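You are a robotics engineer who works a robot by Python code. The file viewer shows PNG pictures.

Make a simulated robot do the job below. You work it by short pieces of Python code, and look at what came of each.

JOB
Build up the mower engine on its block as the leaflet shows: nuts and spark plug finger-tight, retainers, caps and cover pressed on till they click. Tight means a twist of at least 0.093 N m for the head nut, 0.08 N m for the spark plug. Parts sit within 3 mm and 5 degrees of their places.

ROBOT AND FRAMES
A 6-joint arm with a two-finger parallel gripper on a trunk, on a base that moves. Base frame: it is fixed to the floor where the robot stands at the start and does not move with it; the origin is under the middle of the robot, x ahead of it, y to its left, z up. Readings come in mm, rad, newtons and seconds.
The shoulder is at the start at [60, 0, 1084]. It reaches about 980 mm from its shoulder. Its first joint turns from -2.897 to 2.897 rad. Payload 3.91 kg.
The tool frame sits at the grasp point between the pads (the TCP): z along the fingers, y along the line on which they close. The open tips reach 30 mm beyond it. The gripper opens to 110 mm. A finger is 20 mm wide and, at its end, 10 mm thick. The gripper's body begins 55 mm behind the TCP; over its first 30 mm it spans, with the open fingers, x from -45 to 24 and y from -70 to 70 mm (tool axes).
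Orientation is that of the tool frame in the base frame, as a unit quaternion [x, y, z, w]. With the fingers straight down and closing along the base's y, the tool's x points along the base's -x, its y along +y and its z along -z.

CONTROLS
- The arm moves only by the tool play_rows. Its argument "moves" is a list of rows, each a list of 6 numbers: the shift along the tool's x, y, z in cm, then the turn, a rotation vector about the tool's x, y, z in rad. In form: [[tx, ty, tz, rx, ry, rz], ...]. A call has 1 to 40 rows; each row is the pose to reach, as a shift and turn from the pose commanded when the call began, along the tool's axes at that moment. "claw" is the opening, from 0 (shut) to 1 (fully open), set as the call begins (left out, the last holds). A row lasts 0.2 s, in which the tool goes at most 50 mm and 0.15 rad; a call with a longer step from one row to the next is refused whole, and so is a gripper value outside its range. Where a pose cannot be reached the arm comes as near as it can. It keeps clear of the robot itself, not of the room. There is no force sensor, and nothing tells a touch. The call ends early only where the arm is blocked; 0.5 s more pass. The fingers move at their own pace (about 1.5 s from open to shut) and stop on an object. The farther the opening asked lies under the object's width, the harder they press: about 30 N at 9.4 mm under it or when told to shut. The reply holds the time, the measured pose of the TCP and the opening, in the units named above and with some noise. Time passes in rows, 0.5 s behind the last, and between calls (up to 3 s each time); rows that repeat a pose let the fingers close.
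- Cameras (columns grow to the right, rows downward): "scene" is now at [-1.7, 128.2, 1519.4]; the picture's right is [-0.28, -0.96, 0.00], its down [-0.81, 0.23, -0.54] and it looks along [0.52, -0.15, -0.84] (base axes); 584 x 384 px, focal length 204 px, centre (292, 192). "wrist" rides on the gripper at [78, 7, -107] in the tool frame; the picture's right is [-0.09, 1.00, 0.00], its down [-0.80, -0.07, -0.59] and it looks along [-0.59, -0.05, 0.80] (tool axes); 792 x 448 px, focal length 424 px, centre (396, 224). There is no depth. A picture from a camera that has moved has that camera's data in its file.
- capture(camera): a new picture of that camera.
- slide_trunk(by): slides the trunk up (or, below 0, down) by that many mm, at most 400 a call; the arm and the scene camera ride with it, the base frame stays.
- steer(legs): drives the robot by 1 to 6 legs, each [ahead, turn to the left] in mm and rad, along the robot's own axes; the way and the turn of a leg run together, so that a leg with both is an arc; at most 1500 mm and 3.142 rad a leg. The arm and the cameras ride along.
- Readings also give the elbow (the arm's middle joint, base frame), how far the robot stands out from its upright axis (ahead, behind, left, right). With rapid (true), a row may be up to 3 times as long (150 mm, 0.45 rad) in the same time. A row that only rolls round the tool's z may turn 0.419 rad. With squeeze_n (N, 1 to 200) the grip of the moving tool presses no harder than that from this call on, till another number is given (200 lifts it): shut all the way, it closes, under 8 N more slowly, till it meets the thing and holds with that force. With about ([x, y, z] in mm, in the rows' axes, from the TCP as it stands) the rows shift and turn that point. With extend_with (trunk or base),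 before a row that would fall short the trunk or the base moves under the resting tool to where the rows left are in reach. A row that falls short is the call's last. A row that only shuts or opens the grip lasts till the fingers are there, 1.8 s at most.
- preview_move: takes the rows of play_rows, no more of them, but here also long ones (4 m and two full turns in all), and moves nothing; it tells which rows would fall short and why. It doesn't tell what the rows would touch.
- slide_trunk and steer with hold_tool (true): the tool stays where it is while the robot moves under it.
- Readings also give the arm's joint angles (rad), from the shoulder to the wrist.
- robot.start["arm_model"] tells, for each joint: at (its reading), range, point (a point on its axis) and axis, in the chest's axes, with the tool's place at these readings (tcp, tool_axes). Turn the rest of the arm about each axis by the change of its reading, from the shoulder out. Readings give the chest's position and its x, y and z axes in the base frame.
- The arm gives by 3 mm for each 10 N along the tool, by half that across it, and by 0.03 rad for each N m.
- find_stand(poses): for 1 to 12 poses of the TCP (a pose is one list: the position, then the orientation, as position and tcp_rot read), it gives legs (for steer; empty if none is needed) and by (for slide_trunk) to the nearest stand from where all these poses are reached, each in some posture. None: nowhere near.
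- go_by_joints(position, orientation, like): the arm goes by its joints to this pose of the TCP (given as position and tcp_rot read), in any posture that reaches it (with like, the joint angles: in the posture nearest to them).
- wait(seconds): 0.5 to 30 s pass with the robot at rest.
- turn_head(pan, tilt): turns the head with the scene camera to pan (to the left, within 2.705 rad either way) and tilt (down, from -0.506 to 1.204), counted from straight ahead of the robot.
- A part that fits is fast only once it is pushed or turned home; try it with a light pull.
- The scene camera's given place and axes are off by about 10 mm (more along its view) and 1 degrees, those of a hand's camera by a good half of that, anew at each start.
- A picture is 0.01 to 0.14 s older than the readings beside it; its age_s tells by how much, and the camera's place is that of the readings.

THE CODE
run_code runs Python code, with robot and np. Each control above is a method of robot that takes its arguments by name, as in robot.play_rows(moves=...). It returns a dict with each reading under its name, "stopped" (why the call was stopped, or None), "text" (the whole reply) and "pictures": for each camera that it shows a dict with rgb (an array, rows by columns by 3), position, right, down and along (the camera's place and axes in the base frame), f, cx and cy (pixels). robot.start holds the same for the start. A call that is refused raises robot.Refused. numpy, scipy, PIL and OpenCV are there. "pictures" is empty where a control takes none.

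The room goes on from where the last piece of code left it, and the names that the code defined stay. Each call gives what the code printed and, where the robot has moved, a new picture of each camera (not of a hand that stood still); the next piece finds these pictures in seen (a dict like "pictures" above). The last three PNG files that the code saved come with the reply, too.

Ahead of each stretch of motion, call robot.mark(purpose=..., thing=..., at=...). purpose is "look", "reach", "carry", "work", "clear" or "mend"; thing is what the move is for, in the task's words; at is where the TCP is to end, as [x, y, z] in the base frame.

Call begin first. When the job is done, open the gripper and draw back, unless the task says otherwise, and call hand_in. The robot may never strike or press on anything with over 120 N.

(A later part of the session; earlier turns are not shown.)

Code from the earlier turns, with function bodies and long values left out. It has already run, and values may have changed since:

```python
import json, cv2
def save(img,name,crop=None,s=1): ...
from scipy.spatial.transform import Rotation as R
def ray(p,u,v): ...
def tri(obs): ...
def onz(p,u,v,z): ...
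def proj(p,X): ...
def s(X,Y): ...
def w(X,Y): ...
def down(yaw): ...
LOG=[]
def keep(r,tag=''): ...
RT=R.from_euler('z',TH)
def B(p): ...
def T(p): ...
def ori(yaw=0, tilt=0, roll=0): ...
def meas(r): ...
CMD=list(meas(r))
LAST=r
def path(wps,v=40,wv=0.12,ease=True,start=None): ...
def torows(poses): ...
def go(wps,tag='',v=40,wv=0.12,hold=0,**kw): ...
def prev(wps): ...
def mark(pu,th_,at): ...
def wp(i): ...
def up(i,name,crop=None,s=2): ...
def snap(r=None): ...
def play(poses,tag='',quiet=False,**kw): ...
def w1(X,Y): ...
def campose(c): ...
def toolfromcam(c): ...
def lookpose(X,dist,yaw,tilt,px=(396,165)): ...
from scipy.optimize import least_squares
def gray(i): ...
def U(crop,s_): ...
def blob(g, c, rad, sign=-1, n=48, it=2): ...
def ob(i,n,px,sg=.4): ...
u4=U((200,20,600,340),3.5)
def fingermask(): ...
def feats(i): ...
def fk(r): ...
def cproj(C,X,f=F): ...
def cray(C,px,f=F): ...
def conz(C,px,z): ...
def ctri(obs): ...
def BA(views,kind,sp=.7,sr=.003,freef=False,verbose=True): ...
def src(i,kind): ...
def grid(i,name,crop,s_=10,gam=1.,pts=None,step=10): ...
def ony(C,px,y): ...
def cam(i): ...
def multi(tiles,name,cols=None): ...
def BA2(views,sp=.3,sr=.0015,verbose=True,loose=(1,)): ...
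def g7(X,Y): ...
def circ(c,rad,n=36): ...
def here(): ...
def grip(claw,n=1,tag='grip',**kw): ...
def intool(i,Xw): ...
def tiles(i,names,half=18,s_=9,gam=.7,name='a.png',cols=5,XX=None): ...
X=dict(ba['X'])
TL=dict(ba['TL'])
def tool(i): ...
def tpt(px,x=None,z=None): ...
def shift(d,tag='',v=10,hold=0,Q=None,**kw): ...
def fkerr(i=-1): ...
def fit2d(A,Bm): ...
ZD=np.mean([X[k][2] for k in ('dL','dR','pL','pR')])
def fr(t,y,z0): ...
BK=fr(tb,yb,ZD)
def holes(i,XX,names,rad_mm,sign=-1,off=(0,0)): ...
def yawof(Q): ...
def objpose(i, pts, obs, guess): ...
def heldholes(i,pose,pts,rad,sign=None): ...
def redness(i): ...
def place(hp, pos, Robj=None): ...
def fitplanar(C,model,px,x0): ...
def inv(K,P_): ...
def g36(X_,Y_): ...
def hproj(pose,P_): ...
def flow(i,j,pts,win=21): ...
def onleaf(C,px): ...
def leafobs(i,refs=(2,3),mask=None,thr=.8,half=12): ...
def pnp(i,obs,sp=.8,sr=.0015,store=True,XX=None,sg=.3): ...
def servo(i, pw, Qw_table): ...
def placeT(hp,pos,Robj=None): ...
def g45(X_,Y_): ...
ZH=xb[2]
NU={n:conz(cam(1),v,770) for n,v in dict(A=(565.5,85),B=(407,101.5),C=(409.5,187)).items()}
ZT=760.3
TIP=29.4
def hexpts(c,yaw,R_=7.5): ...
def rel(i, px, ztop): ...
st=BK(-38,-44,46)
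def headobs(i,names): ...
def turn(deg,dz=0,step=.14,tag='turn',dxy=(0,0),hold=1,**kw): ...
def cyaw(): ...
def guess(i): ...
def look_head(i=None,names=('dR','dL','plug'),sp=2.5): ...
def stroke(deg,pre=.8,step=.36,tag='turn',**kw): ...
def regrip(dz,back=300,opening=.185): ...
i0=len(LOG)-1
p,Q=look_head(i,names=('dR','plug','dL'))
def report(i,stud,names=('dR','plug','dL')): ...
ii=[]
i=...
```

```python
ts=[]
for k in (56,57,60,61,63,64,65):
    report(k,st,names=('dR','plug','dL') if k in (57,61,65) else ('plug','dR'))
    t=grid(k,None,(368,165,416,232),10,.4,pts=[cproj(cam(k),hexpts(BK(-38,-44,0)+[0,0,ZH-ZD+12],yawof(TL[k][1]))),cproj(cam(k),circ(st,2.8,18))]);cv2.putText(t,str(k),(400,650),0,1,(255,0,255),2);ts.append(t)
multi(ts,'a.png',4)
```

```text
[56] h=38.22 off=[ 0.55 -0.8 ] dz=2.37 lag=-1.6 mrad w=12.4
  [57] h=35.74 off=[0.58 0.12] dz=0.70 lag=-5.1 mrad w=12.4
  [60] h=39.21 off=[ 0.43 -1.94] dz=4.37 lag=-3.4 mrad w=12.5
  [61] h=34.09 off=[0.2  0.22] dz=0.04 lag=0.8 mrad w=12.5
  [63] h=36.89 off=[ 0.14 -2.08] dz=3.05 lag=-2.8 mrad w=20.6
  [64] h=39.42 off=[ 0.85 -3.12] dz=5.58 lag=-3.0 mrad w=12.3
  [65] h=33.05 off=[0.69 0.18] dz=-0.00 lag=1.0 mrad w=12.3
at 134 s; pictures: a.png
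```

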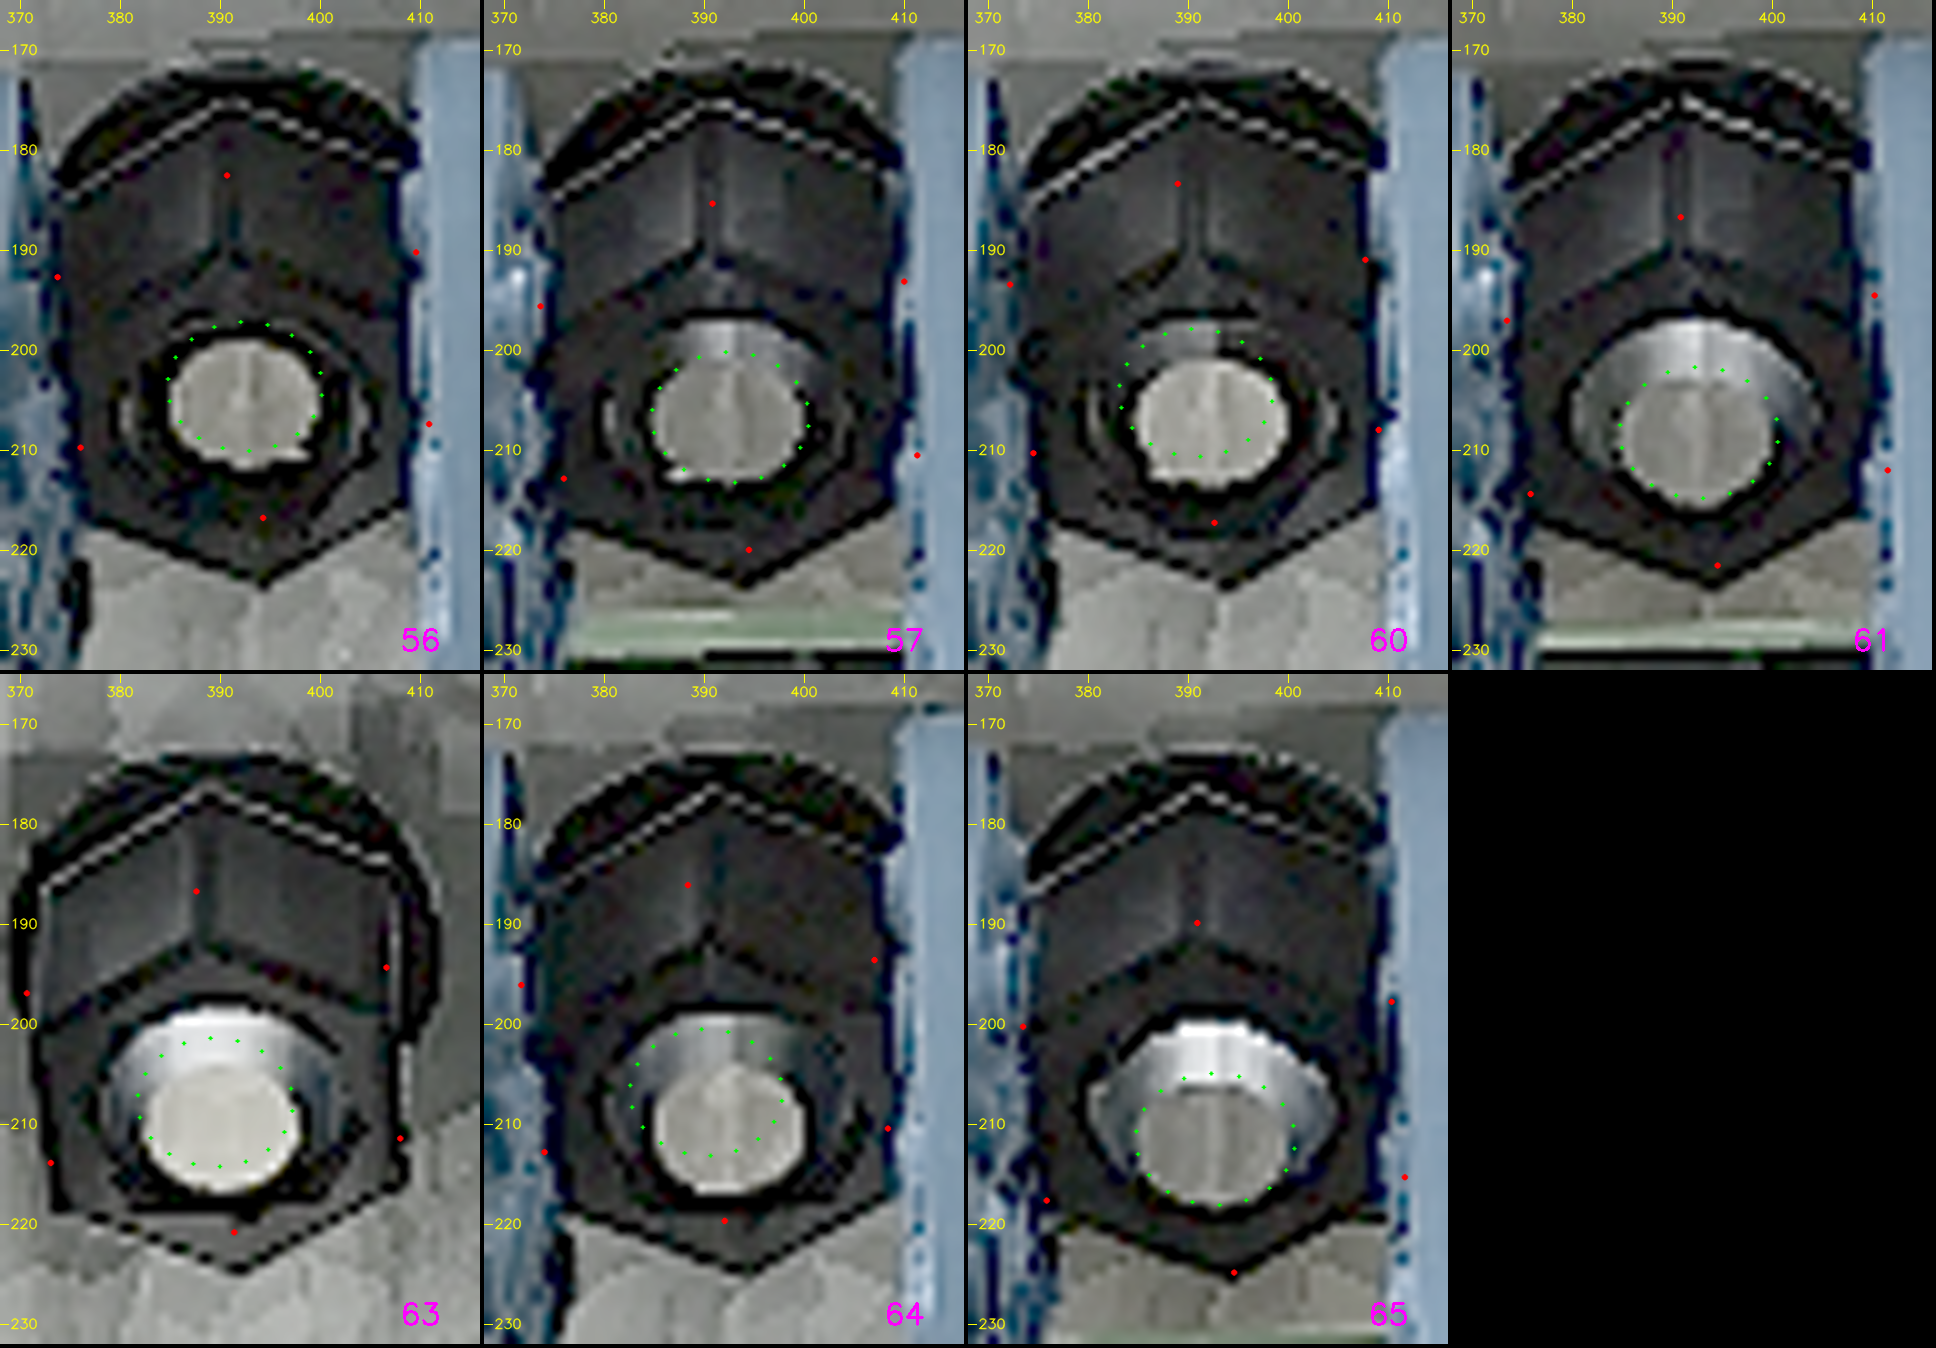

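```python
def fklag(i=-1): return fkerr(i)[1][2]
regrip(-.2)
ii=[];tot=0
for d in (90,45,45,45,45):
    r=stroke(d,pre=.3 if tot==0 else .1);tot+=d;i=len(LOG)-1;ii.append(i)
    print('  tot',tot,'lag',fklag(),'w',r['width'])
    if r['width']>12.8 or fklag()>7: break
multi([grid(k,None,(364,165,420,232),7,.4) for k in ii],'a.png',5)
```

```text
[67] back t=138.1 T=[ 392.29 -347.04  959.6 ] err=[ 0.2  -0.74 -0.25] rerr=[-4.42  0.69  3.97] w=20.6 q=[0.141, 0.227, 0.0, 2.389, -0.003, 0.525, -2.295] stop=None
[68] grip t=139.0 T=[ 393.83 -347.91  958.8 ] err=[ 1.74 -1.61 -1.05] rerr=[ 0.47 -2.79  1.36] w=12.6 q=[0.141, 0.227, 0.0, 2.389, 0.0, 0.524, -2.293] stop=None
[69] turn t=140.6 T=[ 393.83 -347.91  958.5 ] err=[ 1.74 -1.61 -1.05] rerr=[ 2.3  -1.64  3.11] w=12.6 q=[0.143, 0.227, 0.0, 2.389, 0.005, 0.524, -0.735] stop=None
  tot 90 lag 5.926928338553001 w 12.6
[70] turn t=141.7 T=[ 393.73 -347.89  958.4 ] err=[ 1.65 -1.59 -1.05] rerr=[ 4.35  1.05 -2.  ] w=12.6 q=[0.143, 0.229, 0.0, 2.389, 0.009, 0.524, 0.054] stop=None
  tot 135 lag -1.1415820196408735 w 12.6
[71] turn t=142.7 T=[ 392.79 -346.64  958.9 ] err=[ 0.7  -0.34 -0.45] rerr=[ 2.1  -3.95  1.36] w=12.6 q=[0.143, 0.229, 0.0, 2.389, 0.009, 0.524, 0.836] stop=None
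  tot 180 lag 2.2565760997442754 w 12.6
[72] turn t=143.6 T=[ 393.17 -347.65  959.4 ] err=[ 1.08 -1.35  0.15] rerr=[ 3.18 -5.09  7.07] w=13.6 q=[0.145, 0.229, 0.0, 2.391, 0.007, 0.518, 1.614] stop=None
  tot 225 lag 9.373743326120023 w 13.6
at 144 s; pictures: scene, wrist, a.png
```

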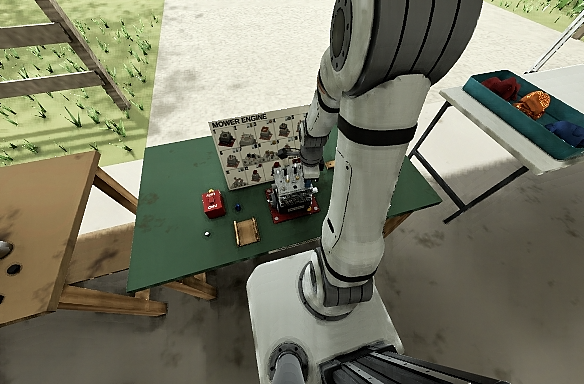

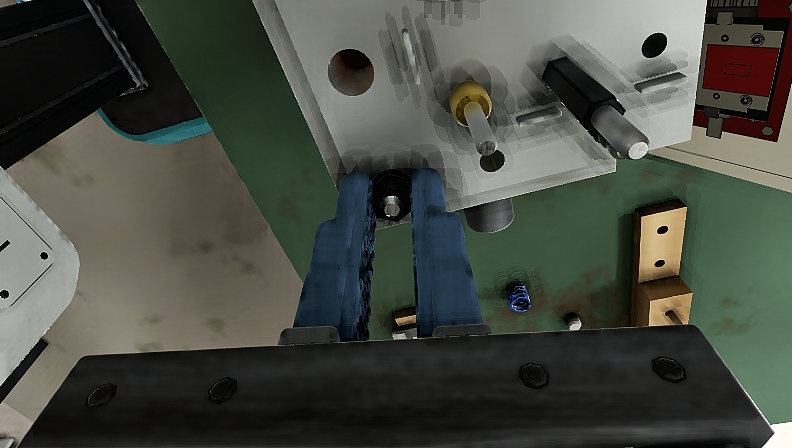

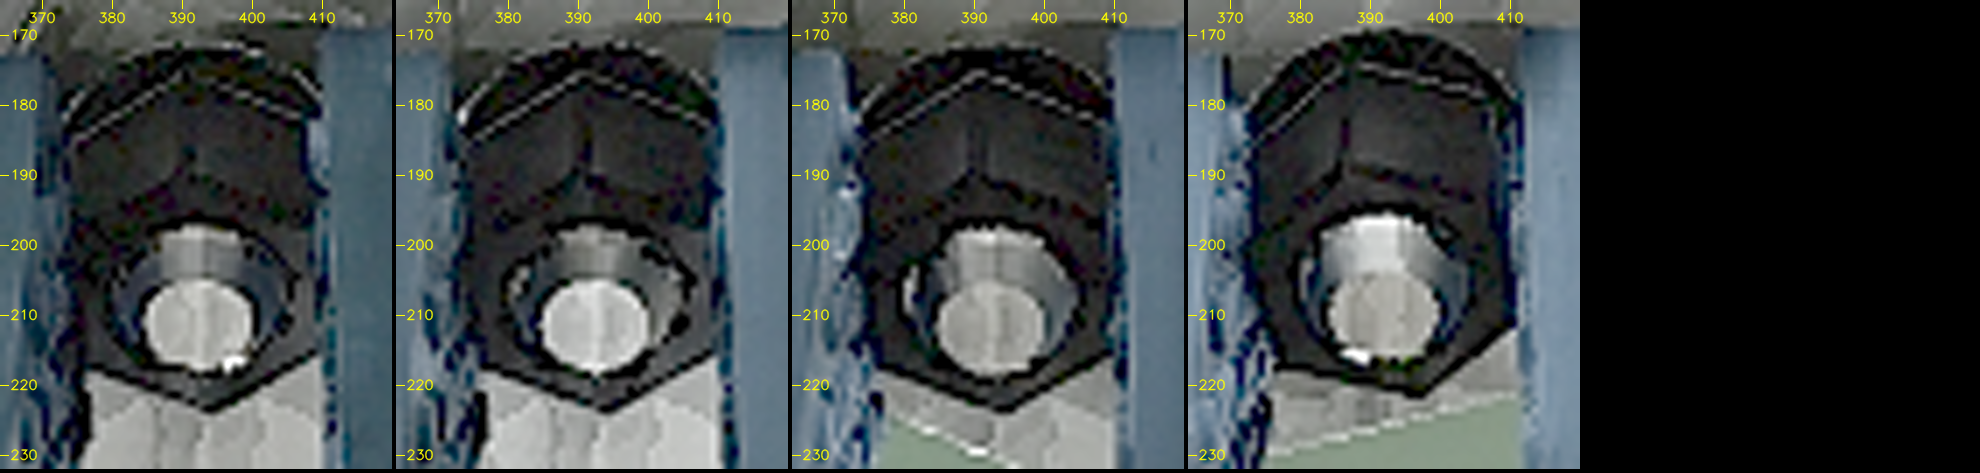

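```python
def ik(pT,Qb,dz=0):
    r0=dict(LAST);r0['chest position']=(np.array(LAST['chest position'])+[0,0,dz]).tolist()
    idx=[0,1,3,4,5,6];q0=np.array(LAST['joint angles'],float)
    d=np.array(pT)-[57,-290,0];q0[0]=-np.arctan2(d[1],d[0]);q0[6]=-np.radians(yawof(RT.inv()*Qb))-q0[0];q0[4]=0
    def f(x):
        q=q0.copy();q[idx]=x;r0['joint angles']=q;p,Q=fk(r0);return np.r_[p-B(pT),(Q*Qb.inv()).as_rotvec()*200,x[3]*2]
    o=least_squares(f,q0[idx]);return np.round(o.x,2),round(float(np.linalg.norm(o.fun)),1)
for n_,v in dict(A=(292,-514,794),B=(292,-700,794),C=(410,-708,794),ret=(706,-539,791),plug=(572,-707,830),capL=(365,30,795),blk=(393,-300,1040)).items():
    print(n_,ik(v,ori(0)),ik(v,ori(0),-120))
print(robot.preview_move(moves=torows([(B((393,-346,1030)),CMD[1]),(B((292,-514,900)),ori(0)),(B((292,-514,794)),ori(0))]))['text'])
NU['A']=ctri([(cam(4),np.array((95,143.2))),(cam(1),np.array((566.6,85.9)))])[0]
ts=[]
for k in (49,53,57,65):
    c=cproj(cam(k),NU['A']);ts.append(grid(k,None,(c[0]-20,c[1]-20,c[0]+20,c[1]+20),12,.4,pts=[c]))
multi(ts,'a.png',4)
```

```text
A (array([ 0.73,  0.69,  2.43, -0.  ,  0.02, -0.75]), 0.0) (array([ 0.73,  0.32,  2.46,  0.  ,  0.36, -0.75]), 0.0)
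B (array([ 1.02,  0.81,  1.99,  0.  ,  0.34, -1.04]), 0.0) (array([ 1.02,  0.55,  2.01,  0.  ,  0.58, -1.04]), 0.0)
C (array([ 0.84,  0.9 ,  1.73,  0.  ,  0.51, -0.86]), 0.0) (array([ 0.84,  0.67,  1.75,  0.  ,  0.71, -0.86]), 0.0)
ret (array([ 0.34,  1.2 ,  1.04,  0.  ,  0.9 , -0.36]), 0.0) (array([ 0.34,  1.01,  1.07,  0.  ,  1.06, -0.36]), 0.0)
plug (array([ 0.65,  1.05,  1.25,  0.  ,  0.84, -0.68]), 0.0) (array([ 0.65,  0.87,  1.24,  0.  ,  1.03, -0.68]), 0.0)
capL (array([-0.82,  0.77,  2.08, -0.  ,  0.28,  0.8 ]), 0.0) (array([-0.82,  0.5 ,  2.1 ,  0.  ,  0.54,  0.8 ]), 0.0)
blk (array([ 0.01,  0.04,  2.32,  0.  ,  0.77, -0.03]), 0.0) (array([ 0.01, -0.12,  2.13,  0.  ,  1.14, -0.03]), 0.0)
every row is in reach
at 144 s; pictures: scene, wrist, a.png
```

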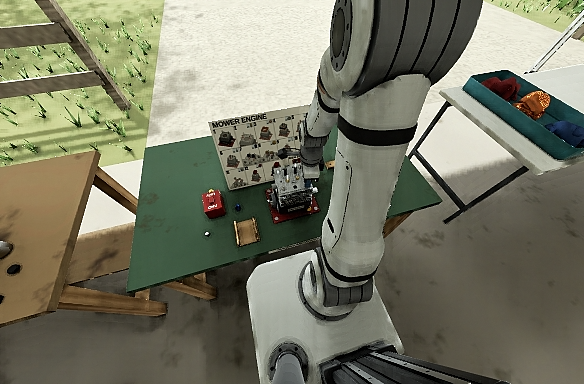

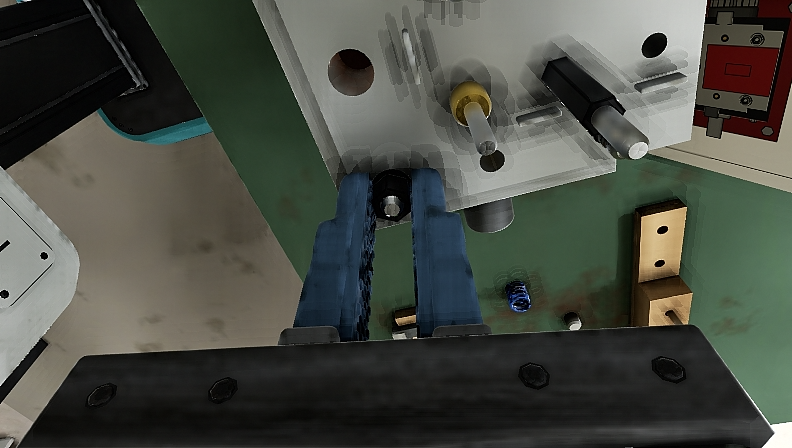

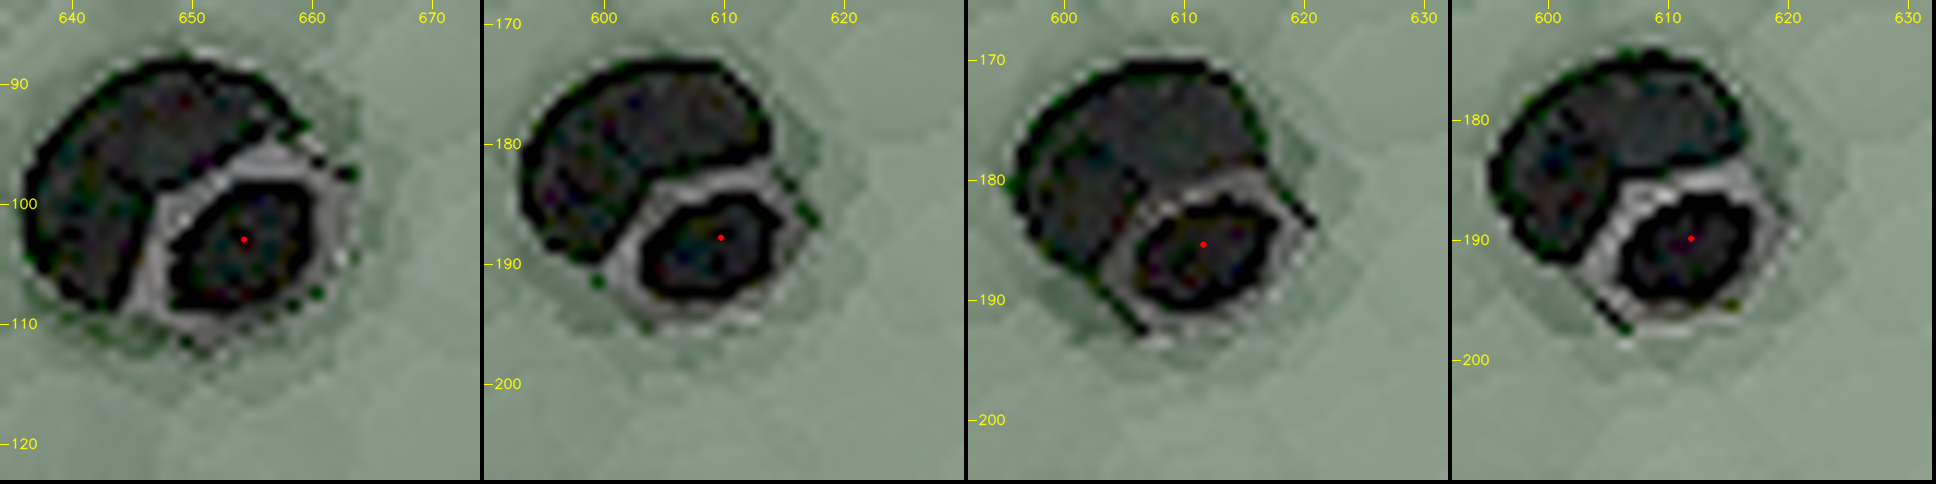

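```python
def hexyaw(C,pxs,z=772.4):
    v=conz(C,np.array(pxs,float),z);c=v.mean(0);d=v-c;a=np.arctan2(d[:,1],d[:,0])
    return c,np.degrees(np.angle(np.exp(6j*a).mean()))/6,np.hypot(d[:,0],d[:,1])
cA,yA,rr=hexyaw(cam(53),[(603.8,183),(613.5,181.5),(617.5,186.8),(612.5,194),(603.5,195),(599.5,190.5)]);print(cA,yA,rr)
print(hexyaw(cam(49),[(647,99.3),(656.3,94.3),(662.8,98),(660.5,107),(651,112),(644.5,108.5)]))
psi=yA+60*round((-20-yA)/60);print(psi)
pc,Qc=here()
mark('clear','head nut',pc+[0,0,70])
r=grip(.22)
r=go([(pc+[0,0,45],Qc)],'up',v=30,quiet=True)
mark('reach','head nut',(cA[0],cA[1],ZT+4+TIP))
r=go([(pc+[-15,-30,70],ori(cyaw()+10)),((cA[0],cA[1],965),ori(psi))],'nutA high',v=42,wv=.145,claw=.25)
z0=LAST['chest position'][2];p0=fk(LAST)[0]
r=robot.slide_trunk(by=-120);print(r['text']);print(T(fk(r)[0]-p0))
```

```text
[ 290.9  -513.77  772.4 ] -19.210487624345372 [7.28 6.9  7.07 7.14 6.56 6.9 ]
(array([ 291.51, -514.17,  772.4 ]), np.float64(-16.85017606260285), array([6.79, 6.85, 6.73, 6.88, 6.88, 6.85]))
-19.210487624345372
[73] grip t=144.4 T=[ 392.44 -347.69  958.8 ] err=[ 0.36 -1.39 -0.45] rerr=[ 5.3  -8.48 -0.  ] w=24.0 q=[0.145, 0.225, 0.0, 2.395, 0.007, 0.517, 1.625] stop=None
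[75] nutA high t=148.1 T=[ 291.3  -515.95  963.6 ] err=[ 0.4  -2.18 -1.4 ] rerr=[-3.03 -3.29  0.39] w=27.2 q=[0.731, 0.183, 0.0, 2.436, -0.002, 0.518, -0.419] stop=None
time_s: 150.2
position: [399.3, -435.6, 844.5]
tcp_rot: [0.054, 0.999, -0.002, 0.002]
width: 27.2
joint angles: [0.73, 0.182, 0.0, 2.436, -0.003, 0.518, -0.414]
elbow: [212.0, -327.3, 1350.9]
trunk travel left (down, up): [-389.0, 221.0]
robot x, y, heading: [55.9, -281.5, 0.205]
stands out: [364.0, 260.0, 263.0, 279.0]
chest position: [57.6, -284.9, 965.3]
chest axes: [[0.9794, 0.2022, -0.0002], [-0.2022, 0.9794, 0.0001], [0.0002, -0.0001, 1.0]]
head pan, tilt: [-0.283, 0.998]
[  -0.37   -2.15 -119.05]
at 150 s; pictures: scene, wrist
```

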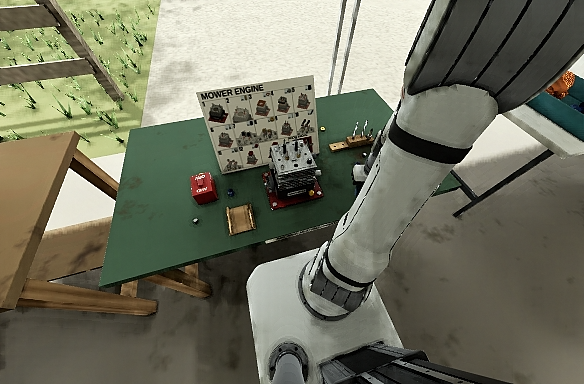

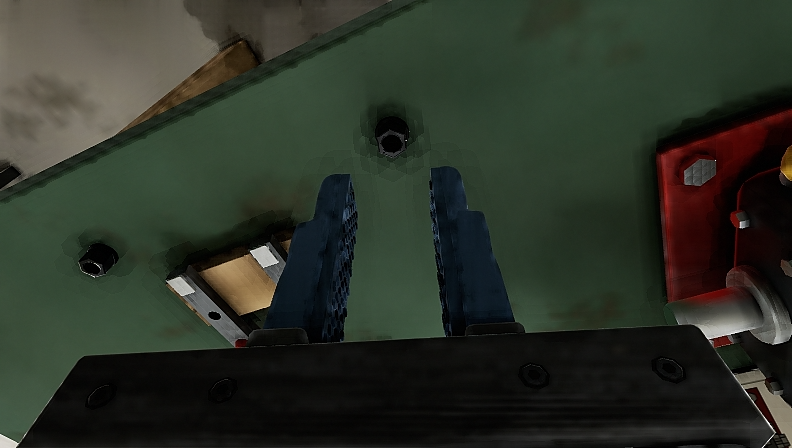

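```python
CMD[0]=CMD[0]-np.array([0,0,120.]);r['cmd']=tuple(CMD);LAST=r;i=keep(r,'trunk');snap(r)
_fk=fk
def fk(r):
    r=dict(r);c=r['chest position']
    if c[2]<1030 and abs(c[2]-965.3)<1.5 and r.get('time_s',0)>149: r['chest position']=[58.5,-283.9,963.5+(c[2]-965.3)]
    return _fk(r)
print(i,fkerr())
X['bFR']=ctri([(cam(4),u4(1220,839)),(cam(52),np.array((325,24))),(cam(46),np.array((652.5,303)))])[0];print(X['bFR'],cproj(cam(i),X['bFR']))
multi([grid(i,None,(365,105,420,170),12,.45,pts=[cproj(cam(i),hexpts(np.array([291.2,-514,772.4]),-18,7.2))]),grid(i,None,(70,230,130,290),12,.45)],'a.png')
```

```text
76 (array([ 0.23, -0.62, -0.92]), array([-4.86, -2.94, -1.35]))
[ 363.79 -387.69  772.97] [700.89 172.77]
at 150 s; pictures: a.png
```

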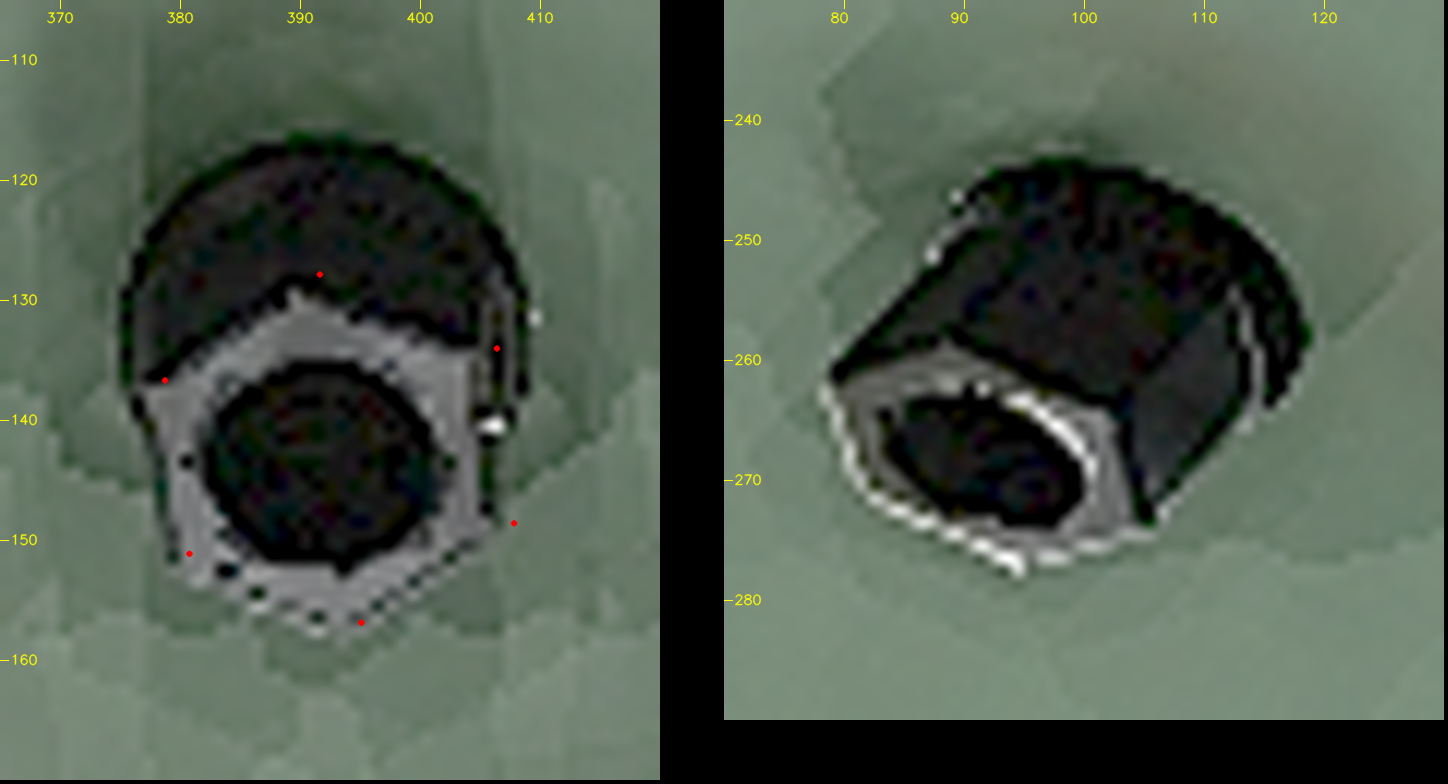

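```python
n=rel(76,(391.6,143.5),772.4);print(n,hexyaw(cam(76),[(389.8,129),(404.6,134),(406.2,149),(393,158),(379,152),(377,137.3)]))
cB,yB,rr=hexyaw(cam(76),[(88.5,258.5),(102.5,264),(105,274.5),(94.5,277.5),(81.5,271.5),(78.7,262)]);print(cB,yB,rr)
Qc=ori(-19.5)
r=go([((n[0],n[1],812),Qc),((n[0],n[1],ZT+4+TIP),Qc)],'nutA down',v=18)
r=grip(0,squeeze_n=200);ig=len(LOG)-1
st=BK(40,44,46);print(st)
mark('carry','head nut',(st[0],st[1],ZH+38))
pre=np.array([st[0],st[1],st[2]+5+4+TIP])
wps=[((n[0],n[1],840),ori(-15)),((n[0]+15,n[1]+15,970),ori(40)),((380,-390,1040),ori(100)),(pre+[-8,-8,58],ori(165)),(pre+[0,0,35],ori(175)),(pre,ori(175))]
prev(wps)
r=go(wps,'nutA over',v=40,wv=.145,hold=1);i=len(LOG)-1;print(fkerr())
multi([grid(ig,None,(340,140,450,250),7,.45),grid(i,None,(340,140,450,250),7,.45,pts=[cproj(cam(i),circ(st,2.8))])],'a.png')
```

```text
[ 291.22 -514.92  772.4 ] (array([ 291.16, -514.9 ,  772.4 ]), np.float64(-17.614293460970153), array([7.  , 7.43, 7.22, 7.42, 7.26, 7.19]))
[ 292.49 -701.07  772.4 ] 25.86317346804697 [7.27 7.96 7.32 7.46 7.49 7.05]
[77] nutA down t=151.6 T=[ 291.54 -517.14  792.9 ] err=[ 0.32 -2.22 -0.8 ] rerr=[-4.96 -2.72  5.44] w=27.2 q=[0.731, 0.325, 0.0, 2.461, -0.003, 0.351, -0.414] stop=None
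[78] grip t=152.3 T=[ 292.44 -515.91  793.8 ] err=[ 1.22 -0.99  0.1 ] rerr=[-4.96 -2.72  5.44] w=12.3 q=[0.731, 0.325, 0.0, 2.459, -0.005, 0.353, -0.414] stop=None
[ 471.84 -258.67  941.35]
would fall short: row 4, 5, 6 (row 4: joint 6 at its end (1 is at the shoulder); short by 13.0 mm and 0.419 rad; another posture of the arm reaches the last pose; with extend_with the robot looks for a place from which the rows are in reach)
[79] nutA over t=158.2 T=[ 473.13 -260.92  979.4 ] err=[ 1.29 -2.25 -0.35] rerr=[ 0.    0.   -3.56] w=12.3 q=[-0.096, 0.136, 0.0, 2.018, 0.002, 0.99, -2.981] stop=None
(array([-0.22,  0.03, -1.69]), array([ 1.45,  2.33, -1.71]))
at 158 s; pictures: scene, wrist, a.png
```

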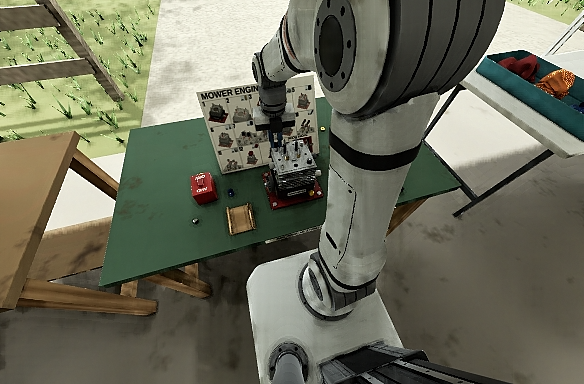

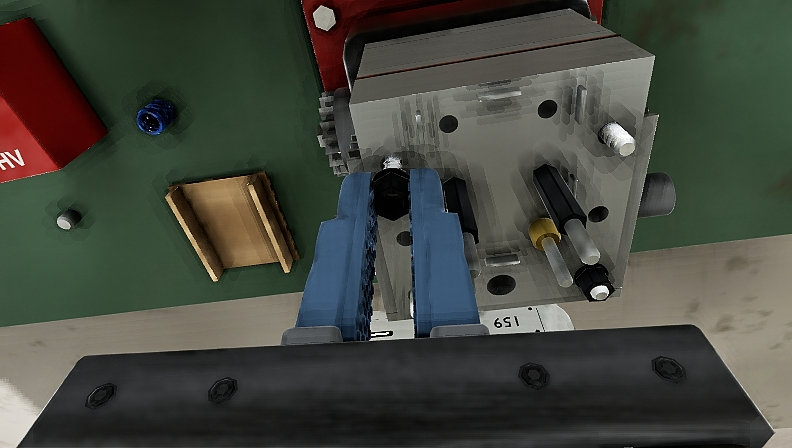

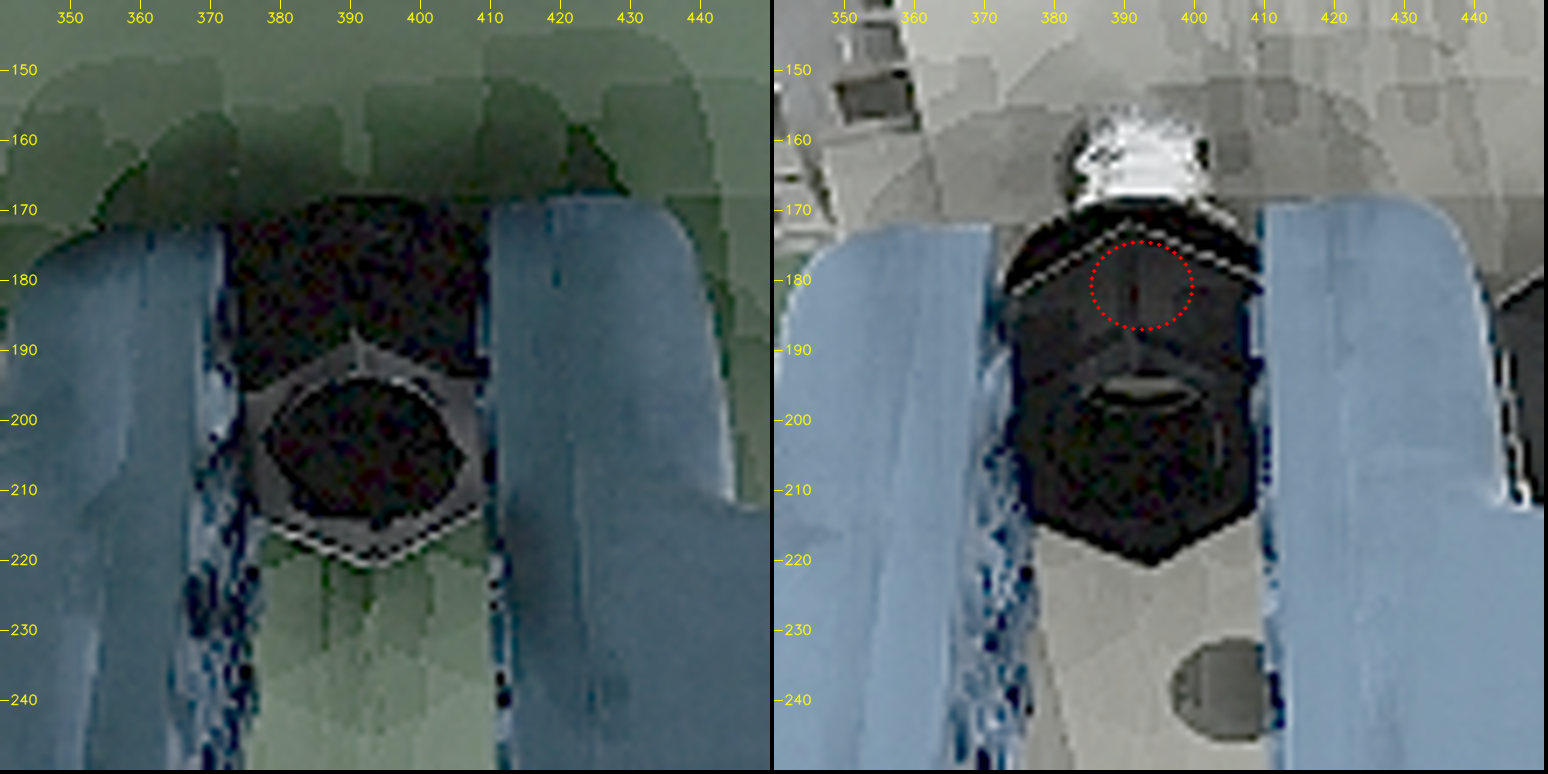

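```python
p,Q=look_head(79,names=('pL','pR','plug','dR'))
nb=p+Q.apply([.5,0,33.3]);d=np.array([st[0],st[1],ZH+5.67-2.3])-nb;print(d)
pc,Qc=here()
r=go([(pc+[d[0],d[1],-3],Qc),(pc+d,Qc)],'nut on',v=5);i0=len(LOG)-1;print(fkerr())
report(i0,st,names=('pL','pR','plug','dR'))
grid(i0,'a.png',(340,140,450,250),7,.45);
```

```text
pnp[79] p=[ 472.71 -258.7   980.35] d=[ 0.86 -0.03  0.6  -0.09 -0.15 -0.73] n=4 med=0.03 res=[-0.  -0.   0.1  0.  -0.1 -0.  -0.   0. ]
pnp[79] p=[ 472.72 -258.69  980.37] d=[ 0.88 -0.03  0.62 -0.09 -0.12 -0.75] n=4 med=0.03 res=[ 0.  -0.   0.1  0.  -0.1 -0.  -0.   0. ]
[ -1.3    0.03 -16.7 ]
[80] nut on t=159.4 T=[ 470.99 -259.09  965.1 ] err=[ 0.45 -0.45  2.05] rerr=[ 0.    0.   -3.56] w=12.3 q=[-0.096, 0.152, 0.0, 2.042, 0.002, 0.948, -2.981] stop=None
(array([ 0.59, -0.04,  0.75]), array([ 1.58,  0.12, -1.77]))
  [80] h=38.80 off=[-0.38  0.29] dz=2.75 lag=-2.9 mrad w=12.3
at 159 s; pictures: scene, wrist, a.png
```

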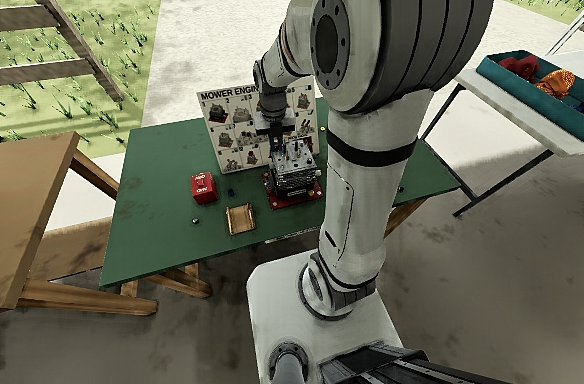

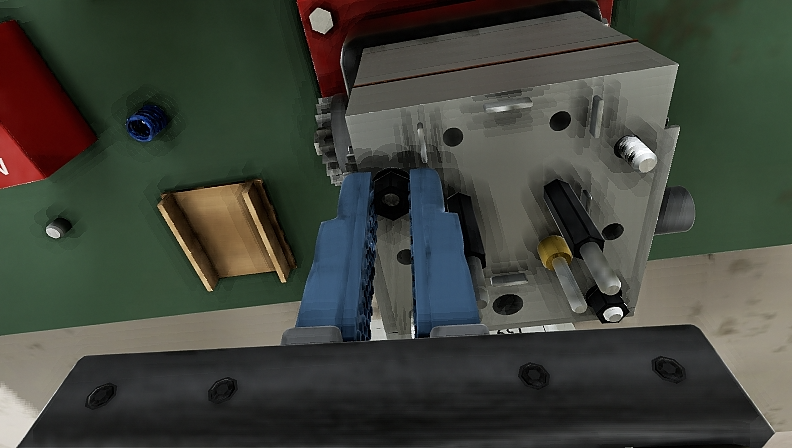

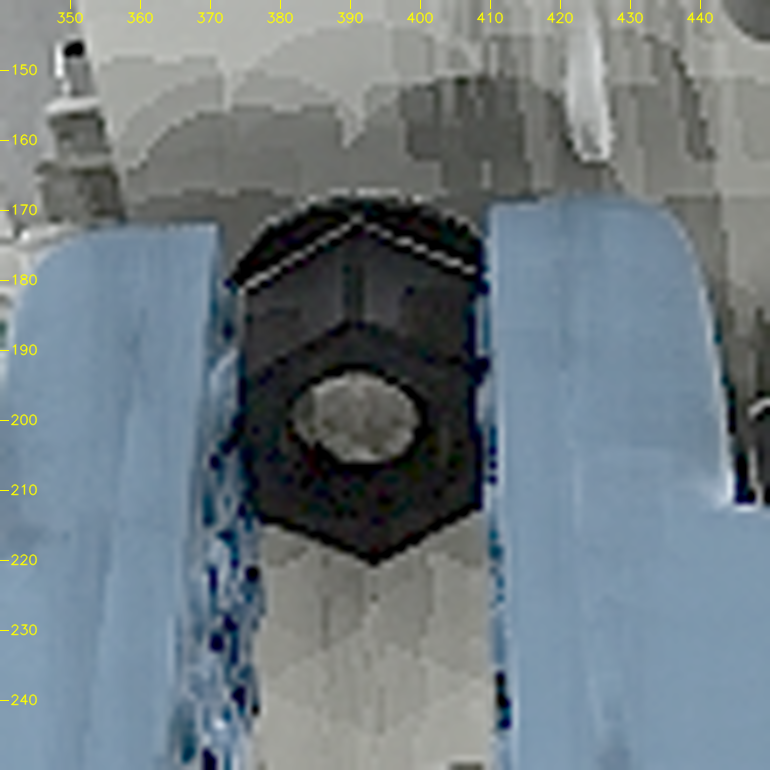

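```python
def stroke(deg,pre=.8,step=.36,tag='turn',dxy=(0,0),**kw):
    pc,Qc=here();n=max(1,int(np.ceil((np.radians(deg)-.12)/step)))
    an=np.r_[.12,.12+(np.radians(deg)-.12)*np.arange(1,n+1)/n]
    ps=[(B(pc+[dxy[0],dxy[1],-pre]),Qc*R.from_rotvec([0,0,a])) for a in an]
    return play(ps+[ps[-1]],tag,**kw)
mark('work','head nut',(st[0],st[1],ZH+37))
r=stroke(339,pre=.6,step=.3,dxy=(.4,-.1),squeeze_n=20);i=len(LOG)-1;print(cyaw(),fkerr())
report(i,st,names=('pL','pR','dR'))
grid(i,'a.png',(340,140,450,250),7,.45);
```

```text
[81] turn t=164.0 T=[ 470.91 -260.3   963.7 ] err=[-0.03 -1.57  1.25] rerr=[0.   0.   3.21] w=12.5 q=[-0.096, 0.154, 0.0, 2.044, 0.0, 0.944, 2.93] stop=None
-163.99999999999997 (array([ 0.25, -0.23, -0.26]), array([-0.34,  0.04,  5.06]))
  [81] h=36.56 off=[-0.7 -0.1] dz=1.11 lag=2.8 mrad w=12.5
at 164 s; pictures: scene, wrist, a.png
```

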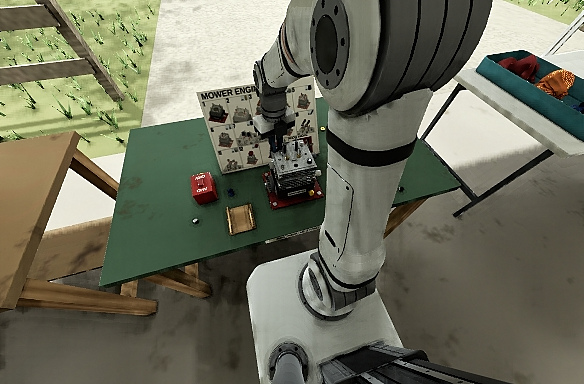

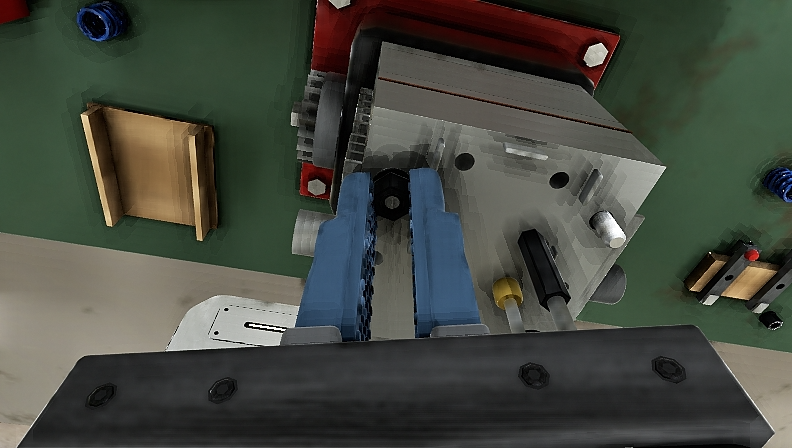

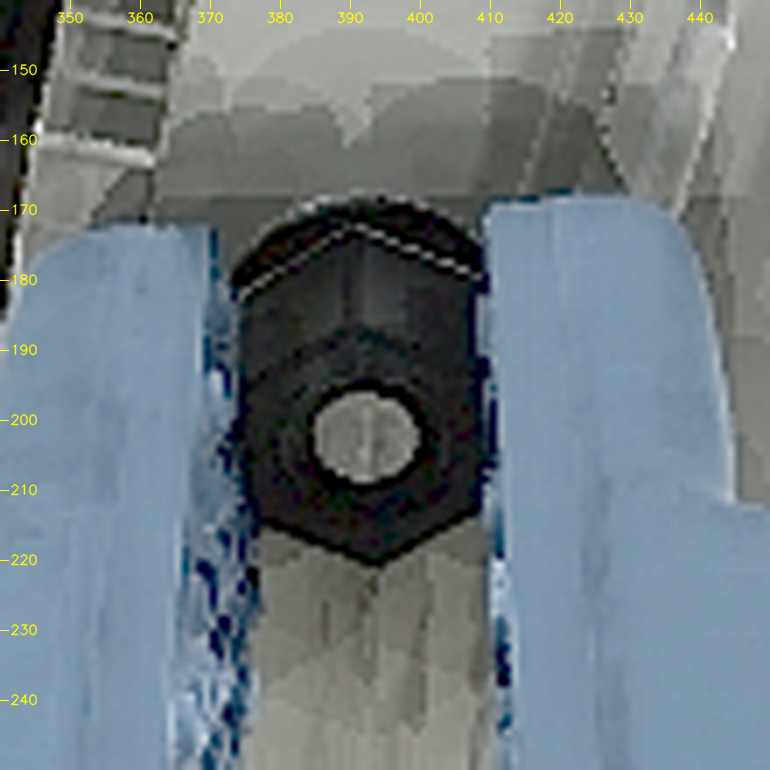

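```python
def regrip2(dz,back=300,opening=.165,lift=20,dxy=(0,0)):
    pc,Qc=here();pn=pc+[dxy[0],dxy[1],dz]
    r=play([(B(pc+[0,0,min(dz,.5)]),Qc)],'open',claw=opening,quiet=True)
    if r['width']<16.5: r=grip(opening,quiet=True)
    n=int(np.ceil(np.radians(back)/.4));up_=B(pn+[0,0,lift])
    ps=[(B(pn+[0,0,lift*.6]),Qc),(up_,Qc)]+[(up_,Qc*R.from_rotvec([0,0,-np.radians(back)*k/n])) for k in range(1,n+1)]
    Qe=ps[-1][1];ps+=[(B(pn+[0,0,lift*.55]),Qe),(B(pn+[0,0,lift*.2]),Qe),(B(pn),Qe)]
    play(ps,'back',quiet=True)
    return grip(0,quiet=True)
ii=[]
for k in range(3):
    r=regrip2(1.4 if k==0 else .8);i0=len(LOG)-1;w0=r['width']
    if w0>12.9: print('bad grip',w0);ii.append(i0);break
    r=stroke(300,step=.33,quiet=True);i=len(LOG)-1;ii.append(i)
    h,lag,w_=report(i,st,names=('pL','pR'))
    if w_>12.9 or lag>8: break
multi([grid(k,None,(364,160,420,228),8,.4) for k in ii],'a.png',4)
```

```text
[85] h=36.20 off=[ 0.76 -0.33] dz=0.15 lag=4.0 mrad w=12.2
  [89] h=36.30 off=[ 0.99 -0.29] dz=0.25 lag=0.5 mrad w=12.6
  [93] h=36.12 off=[ 0.97 -0.1 ] dz=0.07 lag=1.0 mrad w=12.3
at 193 s; pictures: scene, wrist, a.png
```

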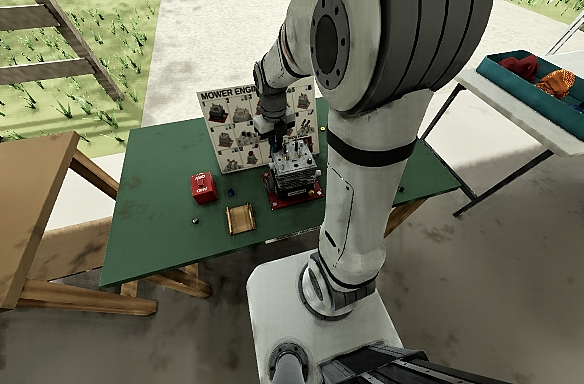

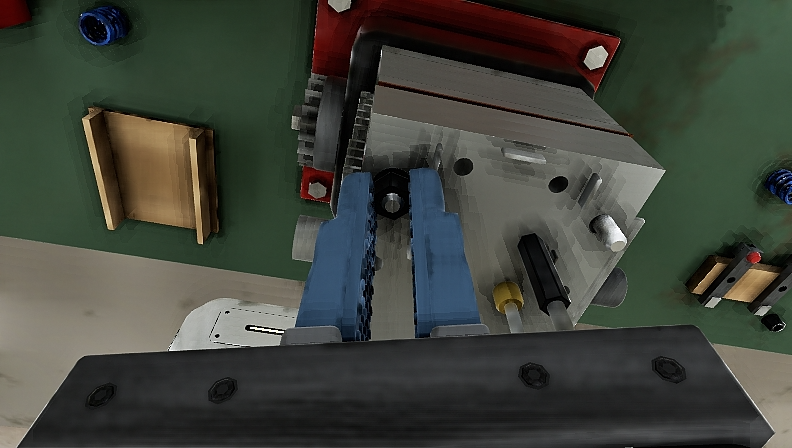

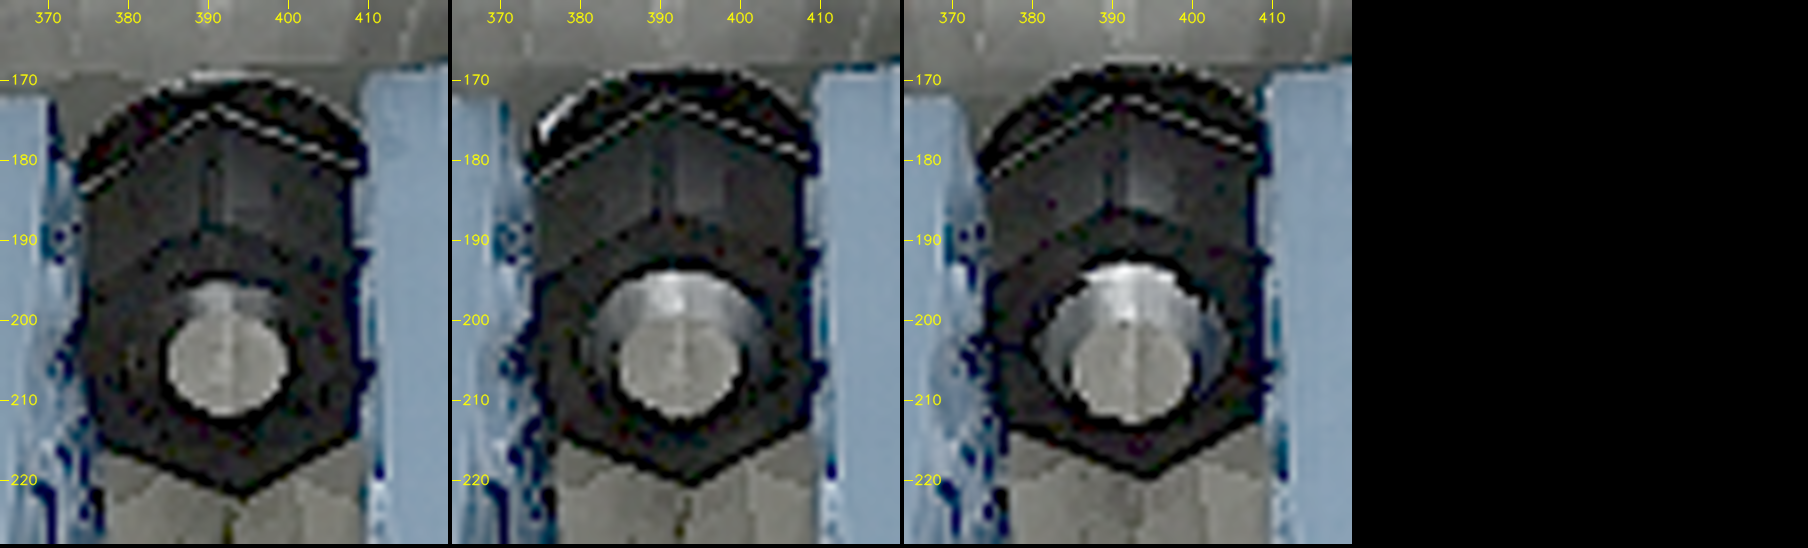

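```python
def finish(first,maxtot=300,stepdeg=15,pre=.5):
    w0=LAST['width'];ii=[];tot=0;d=first
    while tot+d<=maxtot:
        r=stroke(d,pre=pre if tot==0 else 0,step=.3,quiet=True) if d>20 else turn(d,0,step=.14,hold=0,quiet=True)
        tot+=d;ii.append(len(LOG)-1)
        print('  tot',tot,'lag %.1f'%fklag(),'w',r['width'],'w0',w0)
        if r['width']>w0+.6: break
        d=stepdeg
    return ii
r=regrip2(.6);print(r['width'])
ii=finish(205,stepdeg=20)
multi([grid(k,None,(364,160,420,228),7,.4) for k in ii[-5:]],'a.png',5)
```

```text
12.4
  tot 205 lag 6.2 w 12.4 w0 12.4
  tot 225 lag 4.1 w 12.9 w0 12.4
  tot 245 lag -0.7 w 13.9 w0 12.4
at 204 s; pictures: scene, wrist, a.png
```

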